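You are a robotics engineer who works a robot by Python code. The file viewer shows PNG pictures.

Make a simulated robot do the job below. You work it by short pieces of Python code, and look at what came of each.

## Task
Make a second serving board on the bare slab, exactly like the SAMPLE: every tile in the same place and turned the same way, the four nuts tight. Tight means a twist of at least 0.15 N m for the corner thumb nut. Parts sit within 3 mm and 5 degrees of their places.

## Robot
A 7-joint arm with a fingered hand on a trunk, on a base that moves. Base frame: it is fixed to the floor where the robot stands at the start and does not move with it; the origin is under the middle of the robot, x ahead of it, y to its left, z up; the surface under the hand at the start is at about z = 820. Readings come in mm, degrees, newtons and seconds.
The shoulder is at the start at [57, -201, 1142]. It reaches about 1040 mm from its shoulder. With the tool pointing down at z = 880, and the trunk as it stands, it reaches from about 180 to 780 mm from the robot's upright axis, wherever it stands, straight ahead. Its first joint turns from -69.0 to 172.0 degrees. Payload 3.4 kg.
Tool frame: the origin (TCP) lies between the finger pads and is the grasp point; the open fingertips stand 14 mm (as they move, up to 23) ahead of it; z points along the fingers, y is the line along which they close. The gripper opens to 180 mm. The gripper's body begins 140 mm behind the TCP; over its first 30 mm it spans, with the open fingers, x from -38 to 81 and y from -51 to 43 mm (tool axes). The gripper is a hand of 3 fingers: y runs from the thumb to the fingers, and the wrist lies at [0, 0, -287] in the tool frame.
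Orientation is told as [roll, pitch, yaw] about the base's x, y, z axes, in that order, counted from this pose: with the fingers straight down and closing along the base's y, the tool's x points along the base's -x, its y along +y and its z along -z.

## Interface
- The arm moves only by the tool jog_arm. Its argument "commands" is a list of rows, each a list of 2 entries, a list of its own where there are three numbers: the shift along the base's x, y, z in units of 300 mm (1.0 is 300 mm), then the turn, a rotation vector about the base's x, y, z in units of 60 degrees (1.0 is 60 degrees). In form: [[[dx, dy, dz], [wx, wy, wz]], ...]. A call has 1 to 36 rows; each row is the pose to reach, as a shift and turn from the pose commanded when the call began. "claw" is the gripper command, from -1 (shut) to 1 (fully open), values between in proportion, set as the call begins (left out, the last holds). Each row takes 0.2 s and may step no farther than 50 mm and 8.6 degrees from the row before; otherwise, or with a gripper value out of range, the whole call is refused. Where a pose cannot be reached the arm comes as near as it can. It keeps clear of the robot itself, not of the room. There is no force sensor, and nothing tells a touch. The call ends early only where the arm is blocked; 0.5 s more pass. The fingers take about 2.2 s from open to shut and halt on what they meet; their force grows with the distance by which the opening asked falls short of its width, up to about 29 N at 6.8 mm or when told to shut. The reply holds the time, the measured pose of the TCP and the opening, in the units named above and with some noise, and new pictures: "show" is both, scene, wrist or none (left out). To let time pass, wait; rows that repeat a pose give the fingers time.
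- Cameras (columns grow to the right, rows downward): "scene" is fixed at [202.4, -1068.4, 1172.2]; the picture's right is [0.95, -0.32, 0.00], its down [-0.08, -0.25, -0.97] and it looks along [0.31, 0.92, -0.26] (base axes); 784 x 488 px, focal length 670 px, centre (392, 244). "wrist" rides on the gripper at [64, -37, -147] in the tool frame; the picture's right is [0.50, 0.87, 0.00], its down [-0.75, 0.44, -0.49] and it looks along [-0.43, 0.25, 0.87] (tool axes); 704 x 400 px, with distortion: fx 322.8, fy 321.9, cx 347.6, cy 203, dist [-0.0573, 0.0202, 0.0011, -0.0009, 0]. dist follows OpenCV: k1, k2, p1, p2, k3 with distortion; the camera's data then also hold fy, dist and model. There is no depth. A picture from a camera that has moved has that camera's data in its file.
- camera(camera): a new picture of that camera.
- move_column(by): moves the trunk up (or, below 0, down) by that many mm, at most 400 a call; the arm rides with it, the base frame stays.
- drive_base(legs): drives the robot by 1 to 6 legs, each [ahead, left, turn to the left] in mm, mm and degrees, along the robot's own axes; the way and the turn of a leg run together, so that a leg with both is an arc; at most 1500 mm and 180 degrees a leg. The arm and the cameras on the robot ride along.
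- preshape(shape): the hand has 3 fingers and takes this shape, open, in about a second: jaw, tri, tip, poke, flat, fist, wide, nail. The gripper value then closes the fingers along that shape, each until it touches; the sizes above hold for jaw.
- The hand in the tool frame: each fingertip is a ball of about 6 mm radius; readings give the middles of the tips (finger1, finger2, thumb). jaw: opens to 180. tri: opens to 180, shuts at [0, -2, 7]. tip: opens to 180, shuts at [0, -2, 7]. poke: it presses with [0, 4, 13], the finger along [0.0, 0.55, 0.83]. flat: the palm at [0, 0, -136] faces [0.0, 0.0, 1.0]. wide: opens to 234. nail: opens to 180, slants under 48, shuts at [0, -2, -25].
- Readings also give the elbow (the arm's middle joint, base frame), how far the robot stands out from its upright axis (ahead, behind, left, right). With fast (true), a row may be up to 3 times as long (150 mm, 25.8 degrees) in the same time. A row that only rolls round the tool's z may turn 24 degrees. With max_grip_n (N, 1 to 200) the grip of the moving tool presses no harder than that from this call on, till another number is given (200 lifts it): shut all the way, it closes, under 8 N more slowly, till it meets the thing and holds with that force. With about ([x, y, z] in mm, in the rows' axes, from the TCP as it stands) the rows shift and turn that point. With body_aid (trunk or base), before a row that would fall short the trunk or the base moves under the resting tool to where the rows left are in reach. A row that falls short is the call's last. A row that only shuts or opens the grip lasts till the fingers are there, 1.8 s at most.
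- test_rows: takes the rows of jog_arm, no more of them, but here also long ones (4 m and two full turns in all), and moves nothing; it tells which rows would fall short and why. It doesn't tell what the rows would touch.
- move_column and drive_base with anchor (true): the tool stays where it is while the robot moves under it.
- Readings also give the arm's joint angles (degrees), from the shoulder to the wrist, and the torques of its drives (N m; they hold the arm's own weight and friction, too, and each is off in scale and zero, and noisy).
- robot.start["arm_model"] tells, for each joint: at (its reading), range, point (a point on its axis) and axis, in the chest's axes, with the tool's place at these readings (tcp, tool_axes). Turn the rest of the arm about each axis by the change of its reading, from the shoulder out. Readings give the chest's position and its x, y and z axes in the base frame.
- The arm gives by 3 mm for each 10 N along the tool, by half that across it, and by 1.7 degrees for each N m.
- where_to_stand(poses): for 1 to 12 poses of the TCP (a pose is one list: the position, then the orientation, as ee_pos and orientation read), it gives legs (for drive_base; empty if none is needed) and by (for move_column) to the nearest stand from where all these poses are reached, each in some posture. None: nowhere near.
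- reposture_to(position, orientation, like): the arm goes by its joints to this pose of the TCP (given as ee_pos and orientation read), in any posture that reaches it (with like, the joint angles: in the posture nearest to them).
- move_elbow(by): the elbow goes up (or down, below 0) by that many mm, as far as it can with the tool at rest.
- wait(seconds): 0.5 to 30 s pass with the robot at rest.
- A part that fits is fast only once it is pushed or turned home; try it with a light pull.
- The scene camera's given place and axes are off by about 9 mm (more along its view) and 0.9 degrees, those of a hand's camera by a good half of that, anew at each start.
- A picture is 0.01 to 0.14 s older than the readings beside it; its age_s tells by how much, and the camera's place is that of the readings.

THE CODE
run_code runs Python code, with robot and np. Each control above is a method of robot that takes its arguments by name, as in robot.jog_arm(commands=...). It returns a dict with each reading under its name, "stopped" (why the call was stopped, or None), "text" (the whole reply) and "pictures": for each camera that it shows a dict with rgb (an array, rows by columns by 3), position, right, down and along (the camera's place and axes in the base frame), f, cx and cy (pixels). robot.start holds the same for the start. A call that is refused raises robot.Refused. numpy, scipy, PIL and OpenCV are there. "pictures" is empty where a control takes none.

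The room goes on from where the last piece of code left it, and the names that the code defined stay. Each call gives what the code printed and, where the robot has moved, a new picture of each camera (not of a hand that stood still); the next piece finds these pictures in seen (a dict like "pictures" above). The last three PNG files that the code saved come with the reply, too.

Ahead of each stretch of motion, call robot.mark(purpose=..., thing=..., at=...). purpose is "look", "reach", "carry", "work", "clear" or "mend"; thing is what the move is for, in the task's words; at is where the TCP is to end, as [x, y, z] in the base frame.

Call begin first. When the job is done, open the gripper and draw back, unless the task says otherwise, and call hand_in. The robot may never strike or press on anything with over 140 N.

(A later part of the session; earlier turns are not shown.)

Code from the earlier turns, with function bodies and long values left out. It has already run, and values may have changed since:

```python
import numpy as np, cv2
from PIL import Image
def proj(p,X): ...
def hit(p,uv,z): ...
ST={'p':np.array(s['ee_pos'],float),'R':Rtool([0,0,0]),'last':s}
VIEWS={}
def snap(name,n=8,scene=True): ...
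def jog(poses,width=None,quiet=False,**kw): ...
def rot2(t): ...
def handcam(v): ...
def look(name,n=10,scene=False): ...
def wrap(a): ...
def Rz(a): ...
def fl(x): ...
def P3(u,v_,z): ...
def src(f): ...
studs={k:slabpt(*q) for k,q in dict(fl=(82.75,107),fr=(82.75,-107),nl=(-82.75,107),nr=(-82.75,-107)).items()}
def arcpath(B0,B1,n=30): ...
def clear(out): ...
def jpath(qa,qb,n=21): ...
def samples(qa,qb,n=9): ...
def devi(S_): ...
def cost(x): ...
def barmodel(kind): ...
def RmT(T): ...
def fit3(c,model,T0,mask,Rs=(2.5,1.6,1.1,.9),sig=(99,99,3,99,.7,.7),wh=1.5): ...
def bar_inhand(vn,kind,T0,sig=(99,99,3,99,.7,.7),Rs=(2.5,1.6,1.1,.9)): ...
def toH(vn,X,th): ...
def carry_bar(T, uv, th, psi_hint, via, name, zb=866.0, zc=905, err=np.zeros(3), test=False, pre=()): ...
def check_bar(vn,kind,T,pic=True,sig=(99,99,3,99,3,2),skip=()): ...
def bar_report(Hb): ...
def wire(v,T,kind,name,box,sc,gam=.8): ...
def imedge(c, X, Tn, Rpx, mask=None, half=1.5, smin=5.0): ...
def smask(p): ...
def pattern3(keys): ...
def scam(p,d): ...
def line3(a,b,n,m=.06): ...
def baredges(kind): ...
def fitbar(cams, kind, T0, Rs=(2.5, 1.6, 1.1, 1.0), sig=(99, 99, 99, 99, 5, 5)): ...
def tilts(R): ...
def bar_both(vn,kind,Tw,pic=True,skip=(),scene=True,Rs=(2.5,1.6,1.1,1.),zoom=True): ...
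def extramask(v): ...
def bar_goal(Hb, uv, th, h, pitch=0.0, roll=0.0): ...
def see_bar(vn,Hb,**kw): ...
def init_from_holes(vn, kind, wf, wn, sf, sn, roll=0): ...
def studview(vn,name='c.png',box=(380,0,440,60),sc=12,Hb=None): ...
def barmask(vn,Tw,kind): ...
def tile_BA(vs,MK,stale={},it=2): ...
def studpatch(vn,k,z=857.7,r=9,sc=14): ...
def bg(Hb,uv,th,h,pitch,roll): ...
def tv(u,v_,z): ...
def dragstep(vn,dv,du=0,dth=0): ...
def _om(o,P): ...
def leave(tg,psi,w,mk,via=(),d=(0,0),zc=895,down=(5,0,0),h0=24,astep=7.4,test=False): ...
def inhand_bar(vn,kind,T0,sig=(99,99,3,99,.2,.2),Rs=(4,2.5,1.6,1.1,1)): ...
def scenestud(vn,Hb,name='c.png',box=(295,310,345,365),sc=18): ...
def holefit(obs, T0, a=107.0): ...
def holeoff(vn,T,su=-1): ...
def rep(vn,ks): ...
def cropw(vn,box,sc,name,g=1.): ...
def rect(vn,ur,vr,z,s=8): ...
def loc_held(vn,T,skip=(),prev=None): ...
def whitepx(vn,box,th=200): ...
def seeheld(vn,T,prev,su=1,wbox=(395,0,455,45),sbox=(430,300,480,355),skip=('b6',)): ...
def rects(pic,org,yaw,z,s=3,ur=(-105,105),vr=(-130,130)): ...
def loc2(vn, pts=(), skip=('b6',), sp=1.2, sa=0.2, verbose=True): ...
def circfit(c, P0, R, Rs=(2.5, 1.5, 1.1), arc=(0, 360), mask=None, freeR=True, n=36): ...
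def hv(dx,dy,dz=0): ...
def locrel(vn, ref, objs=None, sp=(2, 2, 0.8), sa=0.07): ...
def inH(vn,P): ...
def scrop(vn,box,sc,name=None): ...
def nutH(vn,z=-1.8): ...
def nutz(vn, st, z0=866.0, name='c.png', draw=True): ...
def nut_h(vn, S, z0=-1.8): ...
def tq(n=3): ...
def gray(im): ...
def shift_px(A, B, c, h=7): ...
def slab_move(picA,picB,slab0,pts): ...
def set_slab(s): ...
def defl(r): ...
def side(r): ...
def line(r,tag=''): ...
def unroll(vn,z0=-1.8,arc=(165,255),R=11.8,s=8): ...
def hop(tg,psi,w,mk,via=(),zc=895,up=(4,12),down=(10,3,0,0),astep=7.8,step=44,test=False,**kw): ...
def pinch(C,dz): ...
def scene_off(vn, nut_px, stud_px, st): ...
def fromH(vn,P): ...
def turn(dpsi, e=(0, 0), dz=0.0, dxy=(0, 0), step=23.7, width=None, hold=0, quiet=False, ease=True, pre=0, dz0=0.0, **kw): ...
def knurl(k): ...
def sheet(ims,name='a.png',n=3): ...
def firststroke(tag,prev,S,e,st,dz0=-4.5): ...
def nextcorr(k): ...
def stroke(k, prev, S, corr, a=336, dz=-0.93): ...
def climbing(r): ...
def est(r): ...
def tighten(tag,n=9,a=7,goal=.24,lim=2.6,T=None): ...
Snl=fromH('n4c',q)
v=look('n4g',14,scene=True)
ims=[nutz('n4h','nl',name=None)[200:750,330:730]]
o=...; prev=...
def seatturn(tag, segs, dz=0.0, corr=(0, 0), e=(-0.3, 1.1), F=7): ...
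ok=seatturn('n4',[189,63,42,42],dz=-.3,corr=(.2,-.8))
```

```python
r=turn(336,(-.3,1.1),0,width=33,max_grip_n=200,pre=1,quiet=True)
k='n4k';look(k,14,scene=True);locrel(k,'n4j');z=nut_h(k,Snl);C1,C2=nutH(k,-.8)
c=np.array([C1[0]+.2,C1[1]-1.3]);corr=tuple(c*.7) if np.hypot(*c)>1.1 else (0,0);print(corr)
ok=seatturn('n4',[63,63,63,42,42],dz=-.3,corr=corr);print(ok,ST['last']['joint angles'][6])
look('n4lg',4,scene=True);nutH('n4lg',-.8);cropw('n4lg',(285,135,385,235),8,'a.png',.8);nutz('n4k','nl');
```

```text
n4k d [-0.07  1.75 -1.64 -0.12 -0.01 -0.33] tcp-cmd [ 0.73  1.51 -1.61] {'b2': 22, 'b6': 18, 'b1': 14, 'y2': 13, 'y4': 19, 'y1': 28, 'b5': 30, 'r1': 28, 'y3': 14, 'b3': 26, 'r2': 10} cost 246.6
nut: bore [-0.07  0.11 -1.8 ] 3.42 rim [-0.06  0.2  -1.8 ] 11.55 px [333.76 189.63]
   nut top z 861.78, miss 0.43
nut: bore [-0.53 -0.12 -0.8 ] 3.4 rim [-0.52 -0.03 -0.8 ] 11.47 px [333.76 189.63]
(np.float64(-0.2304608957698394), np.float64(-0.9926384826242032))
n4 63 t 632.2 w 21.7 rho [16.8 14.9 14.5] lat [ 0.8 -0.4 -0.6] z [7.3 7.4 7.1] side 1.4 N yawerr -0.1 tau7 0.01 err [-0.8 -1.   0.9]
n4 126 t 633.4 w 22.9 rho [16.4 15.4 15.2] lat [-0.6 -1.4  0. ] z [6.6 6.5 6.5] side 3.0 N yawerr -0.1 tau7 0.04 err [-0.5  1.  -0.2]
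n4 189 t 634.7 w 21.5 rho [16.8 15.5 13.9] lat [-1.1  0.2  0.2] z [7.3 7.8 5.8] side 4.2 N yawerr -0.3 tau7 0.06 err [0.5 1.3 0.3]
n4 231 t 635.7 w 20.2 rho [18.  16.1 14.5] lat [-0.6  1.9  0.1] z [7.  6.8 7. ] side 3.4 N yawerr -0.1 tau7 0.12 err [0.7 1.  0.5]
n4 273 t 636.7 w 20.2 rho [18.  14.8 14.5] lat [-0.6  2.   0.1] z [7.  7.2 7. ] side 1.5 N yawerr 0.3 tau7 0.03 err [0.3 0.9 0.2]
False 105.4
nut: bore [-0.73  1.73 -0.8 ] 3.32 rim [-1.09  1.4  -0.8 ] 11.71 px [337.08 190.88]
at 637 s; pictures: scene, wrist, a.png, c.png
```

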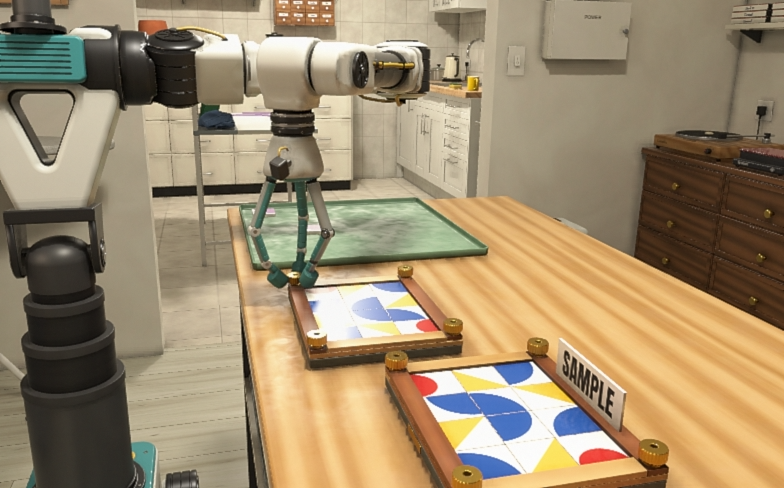

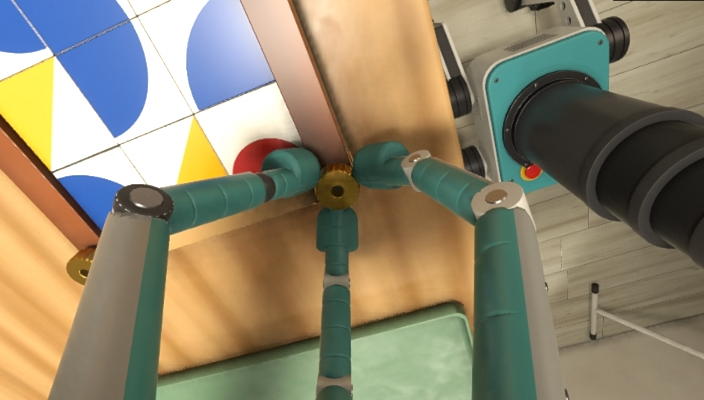

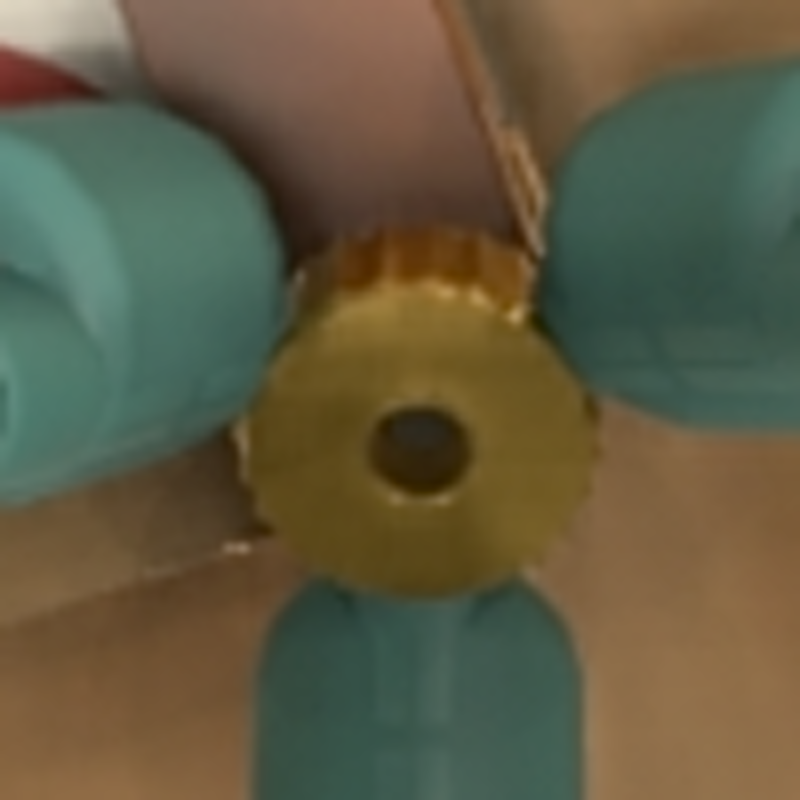

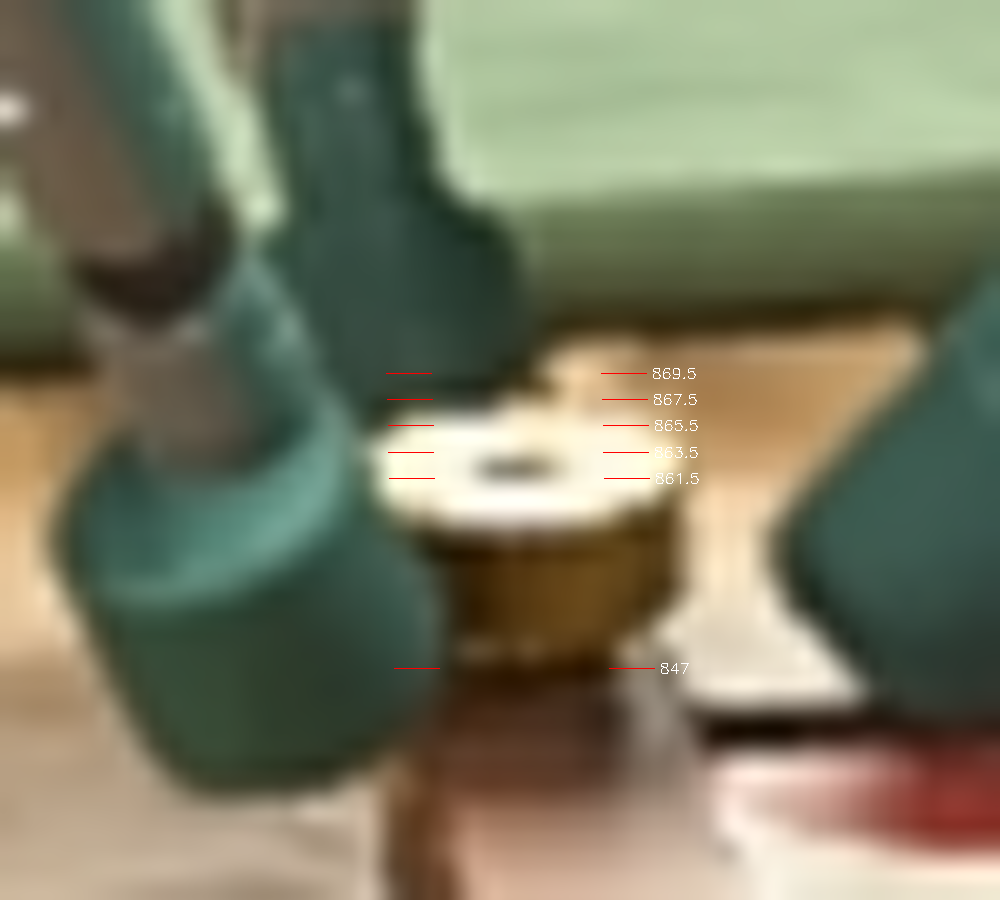

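```python
robot.mark(purpose='work',thing='near-left thumb nut',at=[float(x) for x in ST['p']])
r=jog([(ST['p'].copy(),ST['R'])],17,max_grip_n=16,quiet=True);line(r,'grip');print(r['joint angles'])
ims,T=tighten('t4_')
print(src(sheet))
```

```text
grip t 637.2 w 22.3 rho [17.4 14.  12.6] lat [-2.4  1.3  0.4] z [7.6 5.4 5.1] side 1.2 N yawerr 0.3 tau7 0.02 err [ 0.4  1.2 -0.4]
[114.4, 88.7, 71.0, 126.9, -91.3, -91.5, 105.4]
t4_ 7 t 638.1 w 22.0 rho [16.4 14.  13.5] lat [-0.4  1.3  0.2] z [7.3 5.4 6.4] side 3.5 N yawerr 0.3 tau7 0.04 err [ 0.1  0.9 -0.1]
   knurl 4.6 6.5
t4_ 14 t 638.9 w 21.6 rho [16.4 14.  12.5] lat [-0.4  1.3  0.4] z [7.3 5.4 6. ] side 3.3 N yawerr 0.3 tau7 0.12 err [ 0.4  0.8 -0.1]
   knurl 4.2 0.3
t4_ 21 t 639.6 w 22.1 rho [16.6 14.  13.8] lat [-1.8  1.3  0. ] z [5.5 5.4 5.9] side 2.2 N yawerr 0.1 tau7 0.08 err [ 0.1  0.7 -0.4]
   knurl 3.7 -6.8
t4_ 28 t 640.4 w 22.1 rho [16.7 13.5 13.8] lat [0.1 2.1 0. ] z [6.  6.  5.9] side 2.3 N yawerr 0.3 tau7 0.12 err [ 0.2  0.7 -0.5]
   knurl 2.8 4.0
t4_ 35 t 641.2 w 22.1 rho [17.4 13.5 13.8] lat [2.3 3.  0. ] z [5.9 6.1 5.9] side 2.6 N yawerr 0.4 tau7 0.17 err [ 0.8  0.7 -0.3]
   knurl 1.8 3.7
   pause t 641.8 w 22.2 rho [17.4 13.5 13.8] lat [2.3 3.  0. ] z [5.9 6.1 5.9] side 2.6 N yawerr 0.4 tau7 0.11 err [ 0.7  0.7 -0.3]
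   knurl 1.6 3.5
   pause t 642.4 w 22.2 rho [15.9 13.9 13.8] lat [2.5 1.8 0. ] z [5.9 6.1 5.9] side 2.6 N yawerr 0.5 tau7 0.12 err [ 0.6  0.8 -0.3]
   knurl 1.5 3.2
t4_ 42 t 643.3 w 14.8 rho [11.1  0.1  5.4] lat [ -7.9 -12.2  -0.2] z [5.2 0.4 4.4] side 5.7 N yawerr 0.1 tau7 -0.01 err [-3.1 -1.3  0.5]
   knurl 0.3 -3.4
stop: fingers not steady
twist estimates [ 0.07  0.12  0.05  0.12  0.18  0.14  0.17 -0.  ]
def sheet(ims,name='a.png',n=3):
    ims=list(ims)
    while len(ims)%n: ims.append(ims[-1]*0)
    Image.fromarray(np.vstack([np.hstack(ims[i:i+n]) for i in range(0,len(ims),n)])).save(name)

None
at 643 s; pictures: scene, wrist
```

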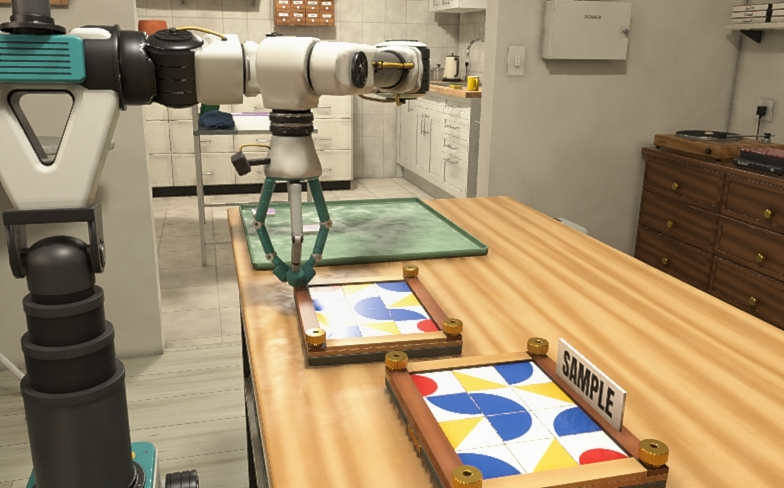

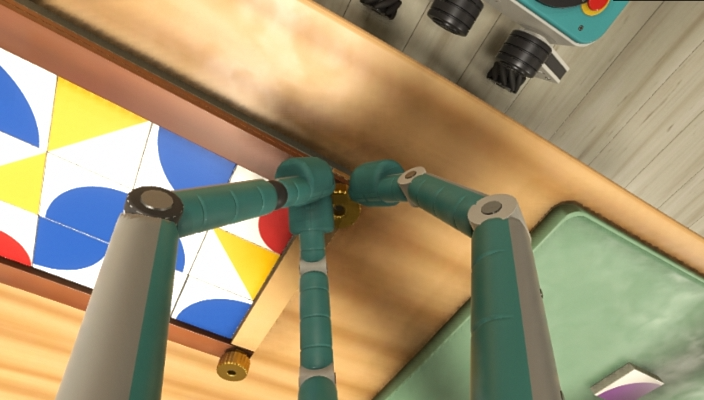

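```python
sheet(ims,'a.png',4)
robot.mark(purpose='mend',thing='near-left thumb nut',at=[float(x) for x in ST['p']])
r=jog([(ST['p'].copy(),ST['R'])],36,max_grip_n=200,quiet=True);line(r,'open');print(r['joint angles'])
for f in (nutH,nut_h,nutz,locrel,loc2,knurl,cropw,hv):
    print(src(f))
v=look('n4a',6,True)
Image.fromarray(cropw('n4a',(270,120,420,270),5,None,.8)).save('b.png')
```

```text
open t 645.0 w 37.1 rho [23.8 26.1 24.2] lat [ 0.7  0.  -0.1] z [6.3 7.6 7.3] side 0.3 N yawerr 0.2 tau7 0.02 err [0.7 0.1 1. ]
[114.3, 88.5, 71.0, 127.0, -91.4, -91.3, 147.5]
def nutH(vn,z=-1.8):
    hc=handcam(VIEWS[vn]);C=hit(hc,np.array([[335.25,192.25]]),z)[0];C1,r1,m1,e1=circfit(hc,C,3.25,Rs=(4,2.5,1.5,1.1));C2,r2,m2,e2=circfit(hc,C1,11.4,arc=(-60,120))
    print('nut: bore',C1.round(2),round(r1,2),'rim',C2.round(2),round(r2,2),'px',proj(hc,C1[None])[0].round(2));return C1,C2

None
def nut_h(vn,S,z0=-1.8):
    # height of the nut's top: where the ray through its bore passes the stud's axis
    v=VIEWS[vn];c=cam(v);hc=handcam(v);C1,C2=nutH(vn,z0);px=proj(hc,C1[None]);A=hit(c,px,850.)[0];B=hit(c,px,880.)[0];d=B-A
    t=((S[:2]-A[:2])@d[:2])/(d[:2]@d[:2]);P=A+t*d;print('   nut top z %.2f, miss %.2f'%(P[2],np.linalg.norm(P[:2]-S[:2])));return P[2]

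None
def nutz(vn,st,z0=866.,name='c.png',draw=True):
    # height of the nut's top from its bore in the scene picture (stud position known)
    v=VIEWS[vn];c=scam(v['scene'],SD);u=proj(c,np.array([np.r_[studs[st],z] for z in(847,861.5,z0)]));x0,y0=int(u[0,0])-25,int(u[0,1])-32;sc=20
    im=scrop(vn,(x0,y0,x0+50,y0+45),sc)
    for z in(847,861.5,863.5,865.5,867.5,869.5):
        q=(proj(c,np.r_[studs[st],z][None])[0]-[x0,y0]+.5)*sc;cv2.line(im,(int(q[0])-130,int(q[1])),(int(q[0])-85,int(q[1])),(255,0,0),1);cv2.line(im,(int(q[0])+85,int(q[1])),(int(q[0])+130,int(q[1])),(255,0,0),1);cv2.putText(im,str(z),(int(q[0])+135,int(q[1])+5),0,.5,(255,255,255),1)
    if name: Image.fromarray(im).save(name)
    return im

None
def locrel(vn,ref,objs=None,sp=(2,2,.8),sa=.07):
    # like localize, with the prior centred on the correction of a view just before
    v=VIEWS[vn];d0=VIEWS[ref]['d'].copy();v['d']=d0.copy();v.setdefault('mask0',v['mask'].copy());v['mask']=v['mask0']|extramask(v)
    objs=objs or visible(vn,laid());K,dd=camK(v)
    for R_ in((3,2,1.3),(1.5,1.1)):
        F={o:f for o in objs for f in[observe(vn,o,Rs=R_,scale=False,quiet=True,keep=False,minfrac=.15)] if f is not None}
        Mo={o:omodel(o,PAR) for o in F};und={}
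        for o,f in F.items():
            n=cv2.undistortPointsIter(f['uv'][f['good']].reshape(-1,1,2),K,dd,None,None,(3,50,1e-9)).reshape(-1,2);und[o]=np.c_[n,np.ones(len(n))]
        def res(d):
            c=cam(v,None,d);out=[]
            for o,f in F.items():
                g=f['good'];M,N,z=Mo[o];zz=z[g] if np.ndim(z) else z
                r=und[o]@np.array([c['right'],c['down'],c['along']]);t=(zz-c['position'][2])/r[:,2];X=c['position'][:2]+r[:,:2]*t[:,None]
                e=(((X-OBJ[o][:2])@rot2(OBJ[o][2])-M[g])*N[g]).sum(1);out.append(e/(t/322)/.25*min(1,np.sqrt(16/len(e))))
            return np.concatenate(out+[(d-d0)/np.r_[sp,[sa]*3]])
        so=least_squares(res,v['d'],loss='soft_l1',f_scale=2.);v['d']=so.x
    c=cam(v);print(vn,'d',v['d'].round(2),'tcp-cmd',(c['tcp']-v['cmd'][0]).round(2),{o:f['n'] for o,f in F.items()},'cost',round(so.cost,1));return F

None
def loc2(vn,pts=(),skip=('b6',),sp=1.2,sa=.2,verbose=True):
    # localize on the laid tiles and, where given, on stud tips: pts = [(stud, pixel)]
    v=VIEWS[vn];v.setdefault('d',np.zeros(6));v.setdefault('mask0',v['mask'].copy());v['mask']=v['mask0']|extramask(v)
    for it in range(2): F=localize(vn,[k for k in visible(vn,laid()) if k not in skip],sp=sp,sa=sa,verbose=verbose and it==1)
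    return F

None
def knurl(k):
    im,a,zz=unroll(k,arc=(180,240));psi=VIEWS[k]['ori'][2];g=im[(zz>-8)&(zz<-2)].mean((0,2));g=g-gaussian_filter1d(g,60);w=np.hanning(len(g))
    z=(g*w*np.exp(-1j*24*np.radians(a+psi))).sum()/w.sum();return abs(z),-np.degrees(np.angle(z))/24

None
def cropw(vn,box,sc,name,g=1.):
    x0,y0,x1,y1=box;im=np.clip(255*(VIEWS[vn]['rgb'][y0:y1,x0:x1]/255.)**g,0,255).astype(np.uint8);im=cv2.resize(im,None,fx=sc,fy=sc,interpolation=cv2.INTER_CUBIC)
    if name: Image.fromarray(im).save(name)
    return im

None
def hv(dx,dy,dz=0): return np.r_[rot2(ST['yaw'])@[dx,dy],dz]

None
at 645 s; pictures: scene, wrist, a.png, b.png
```

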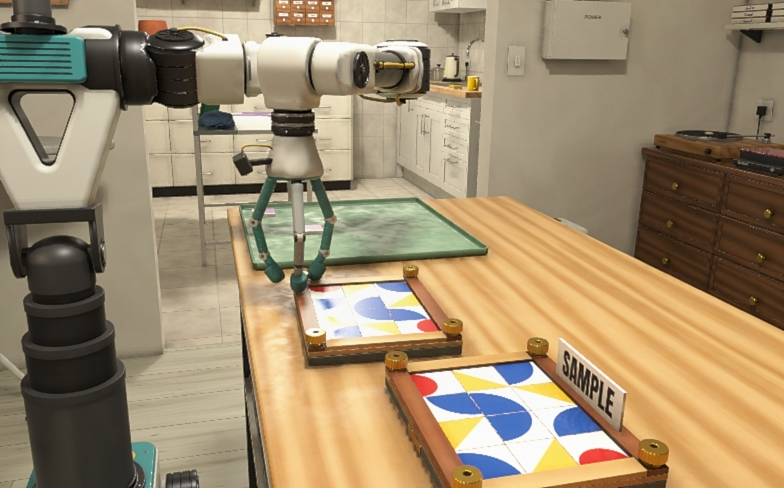

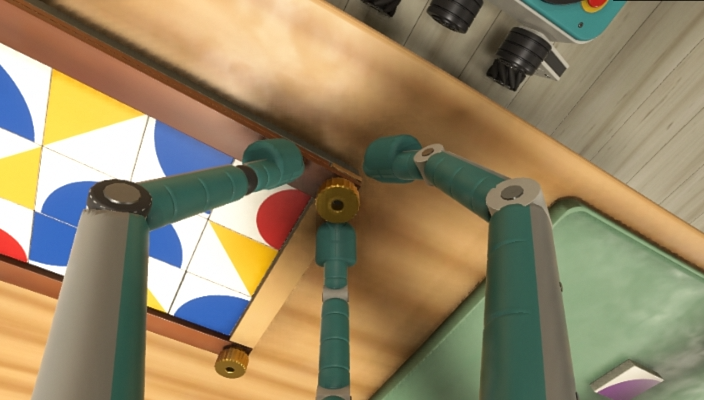

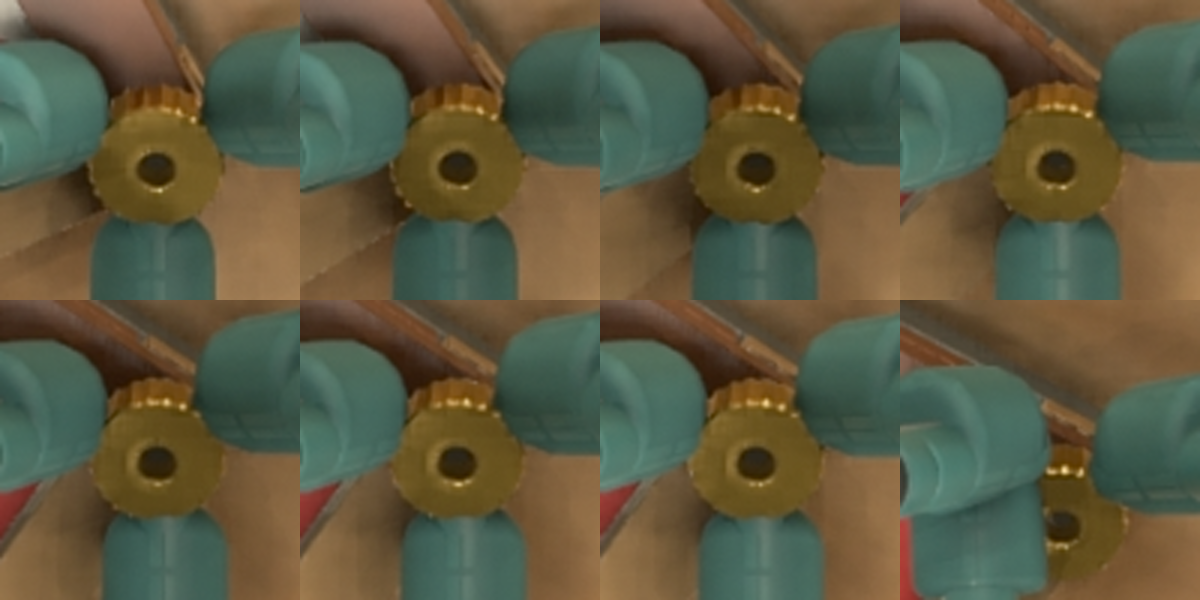

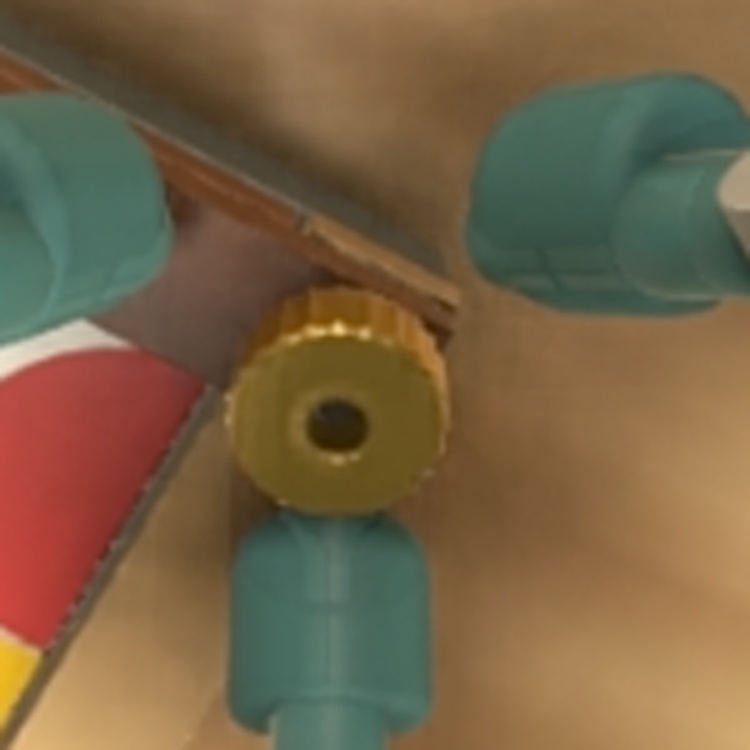

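```python
C1,C2=nutH('n4a')
ks=list(VIEWS.keys());print(ks[-150:])
print(VIEWS['t4_0'].keys())
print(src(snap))
```

```text
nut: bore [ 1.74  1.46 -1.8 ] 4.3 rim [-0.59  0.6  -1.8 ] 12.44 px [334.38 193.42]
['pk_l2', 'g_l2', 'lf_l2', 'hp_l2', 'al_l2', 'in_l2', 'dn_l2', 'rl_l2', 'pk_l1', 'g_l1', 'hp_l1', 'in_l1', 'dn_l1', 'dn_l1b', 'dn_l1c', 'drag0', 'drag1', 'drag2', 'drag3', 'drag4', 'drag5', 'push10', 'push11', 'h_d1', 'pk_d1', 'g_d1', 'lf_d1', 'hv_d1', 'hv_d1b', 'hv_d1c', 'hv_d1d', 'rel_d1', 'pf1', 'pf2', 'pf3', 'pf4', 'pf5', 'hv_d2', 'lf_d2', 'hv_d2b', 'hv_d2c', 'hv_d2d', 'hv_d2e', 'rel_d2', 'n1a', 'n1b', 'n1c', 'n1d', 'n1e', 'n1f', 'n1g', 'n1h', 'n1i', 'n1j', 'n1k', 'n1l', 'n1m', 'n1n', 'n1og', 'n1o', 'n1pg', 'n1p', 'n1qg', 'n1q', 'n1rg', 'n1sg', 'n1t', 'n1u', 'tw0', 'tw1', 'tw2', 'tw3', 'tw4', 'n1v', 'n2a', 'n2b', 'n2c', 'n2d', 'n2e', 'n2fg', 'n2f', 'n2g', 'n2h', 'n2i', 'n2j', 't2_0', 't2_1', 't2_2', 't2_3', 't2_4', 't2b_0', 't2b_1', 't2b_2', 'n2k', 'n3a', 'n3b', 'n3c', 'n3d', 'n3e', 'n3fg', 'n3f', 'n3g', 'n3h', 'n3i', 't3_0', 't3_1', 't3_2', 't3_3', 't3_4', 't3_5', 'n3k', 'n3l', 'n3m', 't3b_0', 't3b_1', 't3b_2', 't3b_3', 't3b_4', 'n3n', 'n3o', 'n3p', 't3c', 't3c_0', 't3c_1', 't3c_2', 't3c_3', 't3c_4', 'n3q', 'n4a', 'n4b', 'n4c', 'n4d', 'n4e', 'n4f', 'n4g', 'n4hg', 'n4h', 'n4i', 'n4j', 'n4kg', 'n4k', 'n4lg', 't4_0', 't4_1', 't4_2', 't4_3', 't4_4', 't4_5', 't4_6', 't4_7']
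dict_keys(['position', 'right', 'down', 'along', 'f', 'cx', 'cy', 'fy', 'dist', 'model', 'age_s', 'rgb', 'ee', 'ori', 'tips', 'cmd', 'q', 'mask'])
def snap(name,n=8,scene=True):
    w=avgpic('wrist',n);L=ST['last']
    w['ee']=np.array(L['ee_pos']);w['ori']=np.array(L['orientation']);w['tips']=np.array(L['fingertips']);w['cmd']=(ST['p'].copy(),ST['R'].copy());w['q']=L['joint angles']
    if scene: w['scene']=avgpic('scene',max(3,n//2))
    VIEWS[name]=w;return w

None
at 645 s; pictures: none, as the robot has not moved
```

```python
sel=['n1rg','n1sg','n1t','n1u','tw0','tw1','tw2','tw3','tw4','n1v','n2i','n2j','t2_0','t2_1','t2_2','t2_3','t2_4','t2b_0','t2b_1','t2b_2','n2k','n3i','t3_0','t3_1','t3_2','t3_3','t3_4','t3_5','n3k','n3l','n3m','t3b_0','t3b_1','t3b_2','t3b_3','t3b_4','n3n','n3o','n3p','t3c','t3c_0','t3c_1','t3c_2','t3c_3','t3c_4','n3q','n4k','n4lg']+['t4_%d'%i for i in range(8)]
import io,contextlib
for k in sel:
    v=VIEWS[k];rho,lat=defl({'fingertips':v['tips']})
    with contextlib.redirect_stdout(io.StringIO()):
        try: C1,C2=nutH(k)
        except Exception: C1=C2=np.zeros(3)
    print('%-6s rho %-18s lat %-18s z %-16s cmdz %.1f ee-cmd %s yaw %.1f j7 %.0f bore %s rim %s'%(k,rho.round(1),lat.round(1),v['tips'][:,2],v['cmd'][0][2],(v['ee']-v['cmd'][0]).round(1),v['ori'][2],v['q'][6],C1[:2].round(1),C2[:2].round(1)))
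```

```text
[ 0.5 -0.6] rim [ 0.7 -0.3]
tw0    rho [15.9 15.3 16.2]   lat [-0.4  1.1 -0.6]   z [6.8 7.  6.4]    cmdz 863.4 ee-cmd [-0.5 -0.5  0.1] yaw 109.0 j7 64 bore [ 0.9 -0.1] rim [1.  0.1]
tw1    rho [15.1 15.3 16.2]   lat [ 2.4  2.7 -0.6]   z [6.7 5.4 6.4]    cmdz 863.4 ee-cmd [ 0.8  1.  -0.2] yaw 99.3 j7 74 bore [ 0.6 -0.5] rim [ 0.6 -0.4]
tw2    rho [14.4 14.1 15.3]   lat [ 1.5  0.9 -0.3]   z [7.1 5.8 5.3]    cmdz 863.4 ee-cmd [0.9 0.5 0. ] yaw 89.4 j7 84 bore [ 1.2 -0.6] rim [ 0.5 -0.6]
tw3    rho [14.4 14.8 15.3]   lat [ 1.5 -3.   0.7]   z [7.1 6.1 5.9]    cmdz 863.4 ee-cmd [ 1.3  0.5 -0.1] yaw 79.7 j7 93 bore [ 1.2 -0.1] rim [ 0.5 -0.1]
tw4    rho [13.9 16.  15.3]   lat [2.  0.3 0.7]      z [6.6 7.5 5.9]    cmdz 863.4 ee-cmd [ 1.1 -1.5  0. ] yaw 69.4 j7 104 bore [2.  0.7] rim [2.2 0.6]
n1v    rho [22.7 23.4 22.9]   lat [ 0.6 -0.   0. ]   z [6.8 6.8 7.4]    cmdz 863.4 ee-cmd [-0.5 -0.6 -0.7] yaw 69.0 j7 104 bore [ 1.5 -0.1] rim [1.5 0. ]
n2i    rho [23.7 23.1 22.8]   lat [-0.4 -0.8 -0.2]   z [7.9 8.4 6.8]    cmdz 863.5 ee-cmd [-1.   1.9  0.5] yaw -39.0 j7 -168 bore [0.4 0.9] rim [0.5 1.1]
n2j    rho [15.6 13.8 13.9]   lat [2.6 3.  0.6]      z [6.4 5.2 6.3]    cmdz 863.2 ee-cmd [-0.1  1.  -1. ] yaw 69.2 j7 83 bore [0.3 1.5] rim [0.1 1. ]
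t2_0   rho [15.6 13.8 13.9]   lat [2.6 3.  0.6]      z [6.4 5.2 6.3]    cmdz 863.2 ee-cmd [-0.1  1.  -1. ] yaw 69.2 j7 83 bore [0.3 1.5] rim [0.1 1. ]
t2_1   rho [15.2 14.3 13.9]   lat [0.6 1.  0.6]      z [6.4 6.6 6.3]    cmdz 863.2 ee-cmd [-0.2  0.6 -1.1] yaw 59.0 j7 94 bore [0.6 1.4] rim [0.7 1.3]
t2_2   rho [15.8 14.3 13.9]   lat [-2.8  1.   0.6]   z [6.3 6.6 6.3]    cmdz 863.2 ee-cmd [-0.2  0.5 -1.1] yaw 49.2 j7 104 bore [0.6 1.4] rim [0.5 1.1]
t2_3   rho [15.5 14.3 13.9]   lat [0.3 2.7 0.6]      z [6.1 5.6 6.3]    cmdz 863.2 ee-cmd [ 0.   1.1 -1.2] yaw 39.3 j7 113 bore [-0.1  0.9] rim [-1.   0.4]
t2_4   rho [15.4 14.3 13.9]   lat [1.4 2.7 0.6]      z [6.  5.6 6.3]    cmdz 863.2 ee-cmd [-0.4  0.6 -1.1] yaw 29.4 j7 123 bore [-0.2  0.8] rim [-0.9  0.4]
t2b_0  rho [15.4 14.3 13.9]   lat [1.4 2.7 0.6]      z [6.  5.6 6.3]    cmdz 863.2 ee-cmd [-0.4  0.6 -1.1] yaw 29.4 j7 123 bore [-0.2  0.8] rim [-0.9  0.4]
t2b_1  rho [14.4 13.9 15.3]   lat [ 2.4  2.5 -0.2]   z [5.1 5.9 6. ]    cmdz 863.2 ee-cmd [-0.8  2.9 -0.4] yaw 19.3 j7 133 bore [1.  0.2] rim [ 0.5 -0.2]
t2b_2  rho [13.7 13.9 15.3]   lat [ 2.   2.5 -0.2]   z [5.1 5.9 6. ]    cmdz 863.2 ee-cmd [-1.1  2.9 -0.5] yaw 9.4 j7 143 bore [ 1.4 -0.1] rim [ 0.9 -0.3]
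n2k    rho [24.1 24.  23.9]   lat [-0.3  0.6  0.3]   z [5.7 7.3 7. ]    cmdz 863.2 ee-cmd [-0.6 -0.5  0.8] yaw 9.2 j7 144 bore [0.6 0.6] rim [0.2 0.4]
n3i    rho [23.  21.9 23.6]   lat [-0.1  0.6 -0.2]   z [7.  7.  7.1]    cmdz 864.5 ee-cmd [ 0.8  0.3 -0.5] yaw -14.4 j7 -168 bore [ 0.1 -0. ] rim [-0.1  0.2]
t3_0   rho [-0.5 -4.1 12.3]   lat [ 7.7  6.9 -0.1]   z [1.3 0.  4.8]    cmdz 864.1 ee-cmd [ 1.2 -3.6  1.1] yaw 72.4 j7 105 bore [0.5 1.4] rim [0.2 1.5]
t3_1   rho [15.  -1.  13.9]   lat [1.4 5.  1. ]      z [6.6 1.3 7.7]    cmdz 864.1 ee-cmd [-0.7 -1.6  4.6] yaw 62.3 j7 115 bore [1.2 2. ] rim [-0.4  1.4]
t3_2   rho [14.4 -1.  12.8]   lat [ 0.2  4.3 -0.5]   z [7.1 0.8 6.6]    cmdz 864.1 ee-cmd [-1.2 -1.3  4.7] yaw 52.2 j7 125 bore [1.  0.6] rim [-0.7 -0.3]
t3_3   rho [14.1 -1.  12.8]   lat [ 1.4  4.3 -0.5]   z [7.4 0.8 6.6]    cmdz 864.1 ee-cmd [-0.9 -2.4  3.9] yaw 42.6 j7 135 bore [0.6 2.9] rim [-1.1  2.7]
t3_4   rho [14.1 -1.  14. ]   lat [-0.   4.3  0.7]   z [6.5 0.8 6.8]    cmdz 864.1 ee-cmd [-2.4 -2.6  4.1] yaw 32.2 j7 145 bore [1.2 2.1] rim [-1.6  1.4]
t3_5   rho [14.4  9.4 15.6]   lat [ 0.5 -0.7 -0.2]   z [7.9 4.8 7.1]    cmdz 864.1 ee-cmd [-4.3 -3.8  9.3] yaw 22.0 j7 155 bore [0.8 1.2] rim [0.3 1.2]
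n3k    rho [22.4 22.9 22.1]   lat [ 1.5  0.7 -0.4]   z [8.1 6.8 6.7]    cmdz 885.1 ee-cmd [1.5 1.4 0.2] yaw 22.5 j7 155 bore [-1.2 -0.8] rim [-1.4 -0.7]
n3l    rho [22.4 22.9 22.1]   lat [ 1.5  0.7 -0.4]   z [8.1 6.8 6.7]    cmdz 861.9 ee-cmd [ 2.  -0.4  0. ] yaw 117.7 j7 60 bore [2.9 1.5] rim [2.4 1.3]
n3m    rho [22.4 22.9 22.1]   lat [ 1.5  0.7 -0.4]   z [8.1 6.8 6.7]    cmdz 861.4 ee-cmd [ 1.3 -0.3 -2.2] yaw 117.6 j7 60 bore [2.2 0.7] rim [2.2 0.5]
t3b_0  rho [15.4 14.7 15.3]   lat [ 0.3 -0.5 -0.8]   z [6.5 7.2 6.5]    cmdz 861.4 ee-cmd [ 0.6 -1.  -2. ] yaw 117.6 j7 60 bore [2.4 0.9] rim [2.  0.7]
t3b_1  rho [14.4 14.2 15.3]   lat [ 1.1  1.3 -0.8]   z [7.5 5.7 6.5]    cmdz 861.4 ee-cmd [ 0.3 -1.1 -1.7] yaw 107.9 j7 69 bore [2.3 0.6] rim [1.7 0.4]
t3b_2  rho [14.5 14.6 15.3]   lat [ 3.6  2.2 -0.8]   z [7.  6.1 6.5]    cmdz 861.4 ee-cmd [ 0.1 -1.  -1.5] yaw 98.0 j7 79 bore [2.2 0.4] rim [1.6 0.1]
t3b_3  rho [12.5 15.7 15.3]   lat [ 4.5  3.3 -0.8]   z [5.9 6.8 6.5]    cmdz 861.4 ee-cmd [ 0.1 -1.1 -1. ] yaw 87.8 j7 89 bore [2.1 1.5] rim [ 3.5 -0.1]
t3b_4  rho [ -7.2 -17.2  -7.8] lat [-18.1 -17.8  -0.5] z [-2.3 -8.8 -3.1] cmdz 861.4 ee-cmd [-4.6 -2.1  3.1] yaw 77.5 j7 99 bore [2.7 3.2] rim [4.2 4.3]
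n3n    rho [22.9 26.1 23.5]   lat [0.3 1.2 0.6]      z [7.6 7.3 6.9]    cmdz 861.4 ee-cmd [-0.7  0.8  2. ] yaw 77.6 j7 100 bore [-0.3  2. ] rim [-1.1  1.5]
n3o    rho [22.9 19.4 23.5]   lat [ 0.3 -1.6  0.6]   z [7.6 7.6 6.9]    cmdz 862.6 ee-cmd [2.6 0.  1.2] yaw 77.6 j7 100 bore [0.6 4.2] rim [0.1 3.9]
n3p    rho [22.9 23.2 23.5]   lat [0.3 0.1 0.6]      z [7.6 7.4 6.9]    cmdz 862.3 ee-cmd [0.1 0.6 1.2] yaw 77.6 j7 99 bore [0.3 2.2] rim [0.1 2.2]
t3c    rho [16.5 15.6 13.7]   lat [ 0.9  0.1 -0.6]   z [5.9 6.1 6.2]    cmdz 862.3 ee-cmd [0.5 0.  1.5] yaw 77.6 j7 99 bore [0.6 2. ] rim [0.1 1.8]
t3c_0  rho [16.9 16.  13.2]   lat [ 1.4  0.8 -0.5]   z [5.  6.1 6. ]    cmdz 862.3 ee-cmd [0.7 0.  1.2] yaw 70.7 j7 106 bore [0.5 2.4] rim [-0.2  2. ]
t3c_1  rho [16.7 16.5 13.4]   lat [2.3 2.2 0.6]      z [6.8 6.  4.8]    cmdz 862.3 ee-cmd [ 1.9 -1.6  0.7] yaw 63.7 j7 113 bore [0.9 2.7] rim [0.2 2.5]
t3c_2  rho [16.7 15.1 13.4]   lat [ 2.3 -0.1  0.6]   z [6.8 6.5 4.8]    cmdz 862.3 ee-cmd [ 1.8 -1.7  0.7] yaw 56.7 j7 120 bore [0.7 2.7] rim [-0.1  2.4]
t3c_3  rho [16.3 15.5 13.4]   lat [ 0.9 -0.1  0.6]   z [6.1 5.5 4.8]    cmdz 862.3 ee-cmd [ 1.7 -1.8  0.8] yaw 50.3 j7 127 bore [0.6 2.6] rim [0.2 2.8]
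t3c_4  rho [15.1 16.9 12.6]   lat [1.4 0.5 0.1]      z [5.8 5.6 5.9]    cmdz 862.3 ee-cmd [0.1 0.5 0.5] yaw 42.8 j7 134 bore [1.5 2.5] rim [1.1 2.5]
n3q    rho [22.4 23.6 24. ]   lat [-0.4  0.6 -0.2]   z [6.6 8.3 7.2]    cmdz 862.3 ee-cmd [ 1.  -0.1 -0.4] yaw 42.6 j7 134 bore [-0.2  1.5] rim [-0.3  1.6]
n4k    rho [23.5 22.7 22.1]   lat [ 0.4 -0.2  0. ]   z [8.9 7.1 7.9]    cmdz 862.8 ee-cmd [ 0.8 -0.3  0.1] yaw -50.4 j7 -168 bore [-0.1  0.1] rim [-0.1  0.2]
n4lg   rho [18.  14.8 14.5]   lat [-0.6  2.   0.1]   z [7.  7.2 7. ]    cmdz 862.5 ee-cmd [0.3 0.9 0.2] yaw 37.0 j7 105 bore [-0.3  2. ] rim [-0.6  1.6]
t4_0   rho [16.4 14.  13.5]   lat [-0.4  1.3  0.2]   z [7.3 5.4 6.4]    cmdz 862.5 ee-cmd [ 0.1  0.9 -0.1] yaw 30.0 j7 112 bore [-0.   1.9] rim [-0.2  1.5]
t4_1   rho [16.4 14.  12.5]   lat [-0.4  1.3  0.4]   z [7.3 5.4 6. ]    cmdz 862.5 ee-cmd [ 0.4  0.8 -0.1] yaw 23.0 j7 119 bore [-0.4  2. ] rim [-0.8  1.5]
t4_2   rho [16.6 14.  13.8]   lat [-1.8  1.3  0. ]   z [5.5 5.4 5.9]    cmdz 862.5 ee-cmd [ 0.1  0.7 -0.4] yaw 15.8 j7 126 bore [-0.1  1.8] rim [-0.3  1.5]
t4_3   rho [16.7 13.5 13.8]   lat [0.1 2.1 0. ]      z [6.  6.  5.9]    cmdz 862.5 ee-cmd [ 0.2  0.7 -0.5] yaw 9.0 j7 133 bore [-0.4  1.7] rim [-0.3  1.6]
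t4_4   rho [17.4 13.5 13.8]   lat [2.3 3.  0. ]      z [5.9 6.1 5.9]    cmdz 862.5 ee-cmd [ 0.8  0.7 -0.3] yaw 2.1 j7 140 bore [-1.1  1.4] rim [-1.2  1.1]
t4_5   rho [17.4 13.5 13.8]   lat [2.3 3.  0. ]      z [5.9 6.1 5.9]    cmdz 862.5 ee-cmd [ 0.7  0.7 -0.3] yaw 2.1 j7 140 bore [-1.1  1.4] rim [-1.   1.3]
t4_6   rho [15.9 13.9 13.8]   lat [2.5 1.8 0. ]      z [5.9 6.1 5.9]    cmdz 862.5 ee-cmd [ 0.6  0.8 -0.3] yaw 2.2 j7 140 bore [-1.   1.3] rim [-1.2  0.9]
t4_7   rho [11.1  0.1  5.4]   lat [ -7.9 -12.2  -0.2] z [5.2 0.4 4.4]    cmdz 862.5 ee-cmd [-3.1 -1.3  0.5] yaw -5.2 j7 148 bore [3.2 2.1] rim [3.1 2.2]
at 645 s; pictures: none, as the robot has not moved
```

```python
def nutH2(vn,px,z=-1.8):
    hc=handcam(VIEWS[vn]);C=hit(hc,np.array([px],float),z)[0];C1,r1,m1,e1=circfit(hc,C,3.25,Rs=(2.5,1.5,1.1));C2,r2,m2,e2=circfit(hc,C1,11.4,arc=(-60,120))
    print('nut: start',C.round(2),'bore',C1.round(2),round(r1,2),'rim',C2.round(2),round(r2,2),'px',proj(hc,C1[None])[0].round(2));return C1,C2
C1,C2=nutH2('n4a',(337.2,205.0))
r=ST['last'];print(r['ee_pos'],ST['p'],ST['yaw'],r['orientation'])
print('nut in base',np.array(r['ee_pos'])[:2]+rot2(ST['yaw'])@C1[:2],'was',studs['nl'])
t=np.array(r['fingertips']);tH=np.c_[-t[:,0],t[:,1]];print('tips H',tH,'gaps',np.linalg.norm(tH-C1[:2],axis=1)-17.4)
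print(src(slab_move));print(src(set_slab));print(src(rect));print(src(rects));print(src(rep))
```

```text
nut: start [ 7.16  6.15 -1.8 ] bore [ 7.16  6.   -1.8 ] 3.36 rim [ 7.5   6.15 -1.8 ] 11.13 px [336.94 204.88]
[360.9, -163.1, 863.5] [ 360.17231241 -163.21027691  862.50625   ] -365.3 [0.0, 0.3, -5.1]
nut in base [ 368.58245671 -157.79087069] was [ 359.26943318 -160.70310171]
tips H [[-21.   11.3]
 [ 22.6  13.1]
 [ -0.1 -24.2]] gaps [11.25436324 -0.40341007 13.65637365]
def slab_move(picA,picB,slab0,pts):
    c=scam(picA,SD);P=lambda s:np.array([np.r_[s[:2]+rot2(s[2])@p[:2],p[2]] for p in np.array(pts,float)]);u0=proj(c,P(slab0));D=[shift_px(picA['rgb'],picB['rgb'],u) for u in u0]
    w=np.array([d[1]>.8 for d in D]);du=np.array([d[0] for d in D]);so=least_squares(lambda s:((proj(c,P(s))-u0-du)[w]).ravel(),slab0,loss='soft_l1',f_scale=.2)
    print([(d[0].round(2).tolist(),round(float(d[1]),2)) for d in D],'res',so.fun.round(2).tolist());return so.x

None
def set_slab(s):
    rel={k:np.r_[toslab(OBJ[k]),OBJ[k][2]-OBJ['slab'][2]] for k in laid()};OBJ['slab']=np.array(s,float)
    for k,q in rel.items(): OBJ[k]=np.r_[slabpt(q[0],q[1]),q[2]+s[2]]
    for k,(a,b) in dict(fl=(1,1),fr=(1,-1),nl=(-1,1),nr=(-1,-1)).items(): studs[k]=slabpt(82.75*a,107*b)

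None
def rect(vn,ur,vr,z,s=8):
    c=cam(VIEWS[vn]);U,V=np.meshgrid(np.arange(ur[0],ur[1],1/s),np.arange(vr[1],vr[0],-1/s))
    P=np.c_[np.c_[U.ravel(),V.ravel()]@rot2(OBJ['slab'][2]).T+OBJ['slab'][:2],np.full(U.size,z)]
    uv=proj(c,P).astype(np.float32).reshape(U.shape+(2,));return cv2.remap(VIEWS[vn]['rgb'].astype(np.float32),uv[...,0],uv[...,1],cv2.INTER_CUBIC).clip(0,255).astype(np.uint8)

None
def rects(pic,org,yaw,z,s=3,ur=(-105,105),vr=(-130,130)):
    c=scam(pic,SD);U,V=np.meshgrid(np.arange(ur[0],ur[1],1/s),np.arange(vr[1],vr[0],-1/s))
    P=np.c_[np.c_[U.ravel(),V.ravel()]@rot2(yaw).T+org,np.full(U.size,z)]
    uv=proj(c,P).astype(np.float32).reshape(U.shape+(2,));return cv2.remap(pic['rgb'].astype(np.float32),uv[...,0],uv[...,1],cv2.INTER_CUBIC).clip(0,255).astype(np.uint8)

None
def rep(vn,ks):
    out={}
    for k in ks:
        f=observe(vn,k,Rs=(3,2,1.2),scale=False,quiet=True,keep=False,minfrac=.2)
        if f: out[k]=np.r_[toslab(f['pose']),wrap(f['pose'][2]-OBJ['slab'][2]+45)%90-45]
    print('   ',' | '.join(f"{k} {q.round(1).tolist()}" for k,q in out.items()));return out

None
at 645 s; pictures: none, as the robot has not moved
```

```python
C=(C1+C2)[:2]/2
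Nb=ST['p'][:2]+rot2(ST['yaw'])@C     # in commanded coordinates
dpsi=75;d=np.array([.3,.5]);y0=ST['yaw'];p0=ST['p'].copy();R0=ST['R'].copy()
pf=np.r_[Nb-rot2(y0+dpsi)@d,862.3]
robot.mark(purpose='mend',thing='near-left thumb nut',at=[float(x) for x in pf])
fr=[.5,.9,1,1,1];ar=[0,10,33,56,75]
rows=[[[float(x) for x in (pf-p0)*f/300],[0.,0.,a/60]] for f,a in zip(fr,ar)]
try:
    r=robot.jog_arm(commands=rows,claw=35/90-1)
except robot.Refused as ex:
    print('refused',ex);r=robot.jog_arm(commands=rows,claw=35/90-1,fast=True)
ST['last']=r;ST['p']=pf;ST['R']=Rz(dpsi)@R0;ST['yaw']=y0+dpsi
print(r['stopped']);line(r,'back');print(r['joint angles'])
look('n4m',8,True);C1,C2=nutH('n4m');print(knurl('n4m'))
cropw('n4m',(270,120,420,270),5,'b.png',.8);
```

```text
refused row 2 steps farther than a row can; nothing moved
None
back t 646.6 w 35.5 rho [23.8 23.9 24.2] lat [ 0.7 -0.4 -0.1] z [6.3 7.6 7.3] side 0.2 N yawerr 0.0 tau7 -0.05 err [0.6 1.6 0. ]
[114.6, 86.6, 71.0, 127.2, -91.6, -90.8, 74.3]
nut: bore [-0.08  2.59 -1.8 ] 3.37 rim [-0.14  2.62 -1.8 ] 11.26 px [338.12 191.32]
(np.float64(1.8976161481315372), np.float64(6.046811621386158))
at 647 s; pictures: scene, wrist, b.png
```

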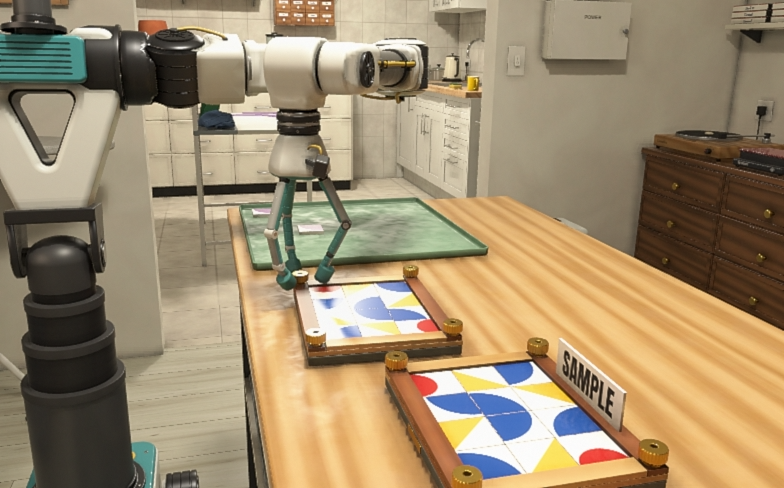

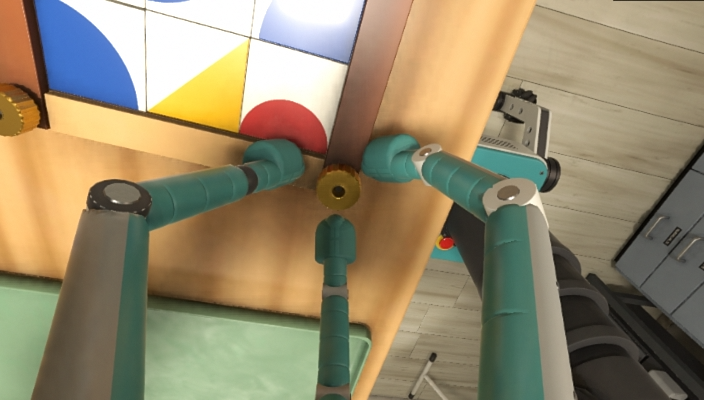

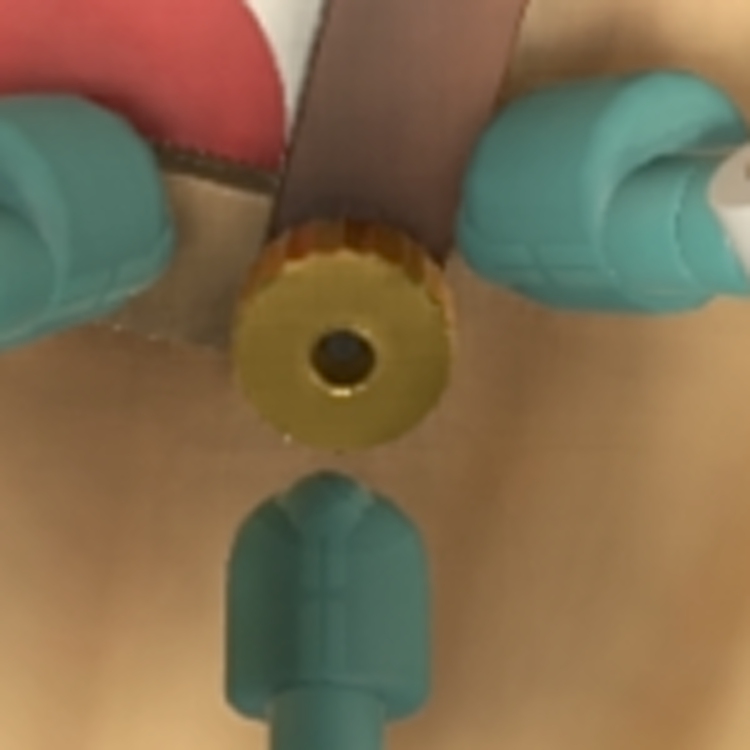

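```python
robot.mark(purpose='work',thing='near-left thumb nut',at=[float(x) for x in ST['p']+hv(-.9,2.0,.5)])
r=jog([(ST['p']+hv(-.9,2.0,.5),ST['R'])],29,quiet=True);line(r,'centre')
look('n4n',8);zt=861.6-r['ee_pos'][2];C1,C2=nutH('n4n',zt);print(zt)
d=(C1+C2)[:2]/2
if np.linalg.norm(d-[.3,.4])<1.0:
    r=jog([(ST['p'].copy(),ST['R'])],17,max_grip_n=16,quiet=True);line(r,'grip')
    look('n4o',8);zt=861.6-r['ee_pos'][2];C1,C2=nutH('n4o',zt);print(zt,knurl('n4o'))
    cropw('n4o',(270,120,420,270),5,'b.png',.8)
```

```text
centre t 647.5 w 28.3 rho [20.2 21.3 20.3] lat [ 0.1  0.4 -0.3] z [7.9 6.5 7.6] side 0.1 N yawerr 0.0 tau7 0.06 err [1.2 1.1 0.2]
nut: bore [ 0.37  0.41 -1.4 ] 3.35 rim [ 0.6  0.6 -1.4] 11.1 px [333.94 190.85]
-1.3999999999999773
grip t 648.6 w 21.7 rho [15.6 15.  13.3] lat [-0.9 -0.9  0.4] z [6.8 6.6 7.2] side 2.2 N yawerr 0.0 tau7 -0.04 err [0.1 0.3 0.1]
nut: bore [ 0.93  1.22 -1.3 ] 3.38 rim [ 0.79  1.06 -1.3 ] 11.53 px [334.93 192.36]
-1.2999999999999545 (np.float64(1.1867546009063064), np.float64(3.5457150994254363))
at 649 s; pictures: scene, wrist, b.png
```

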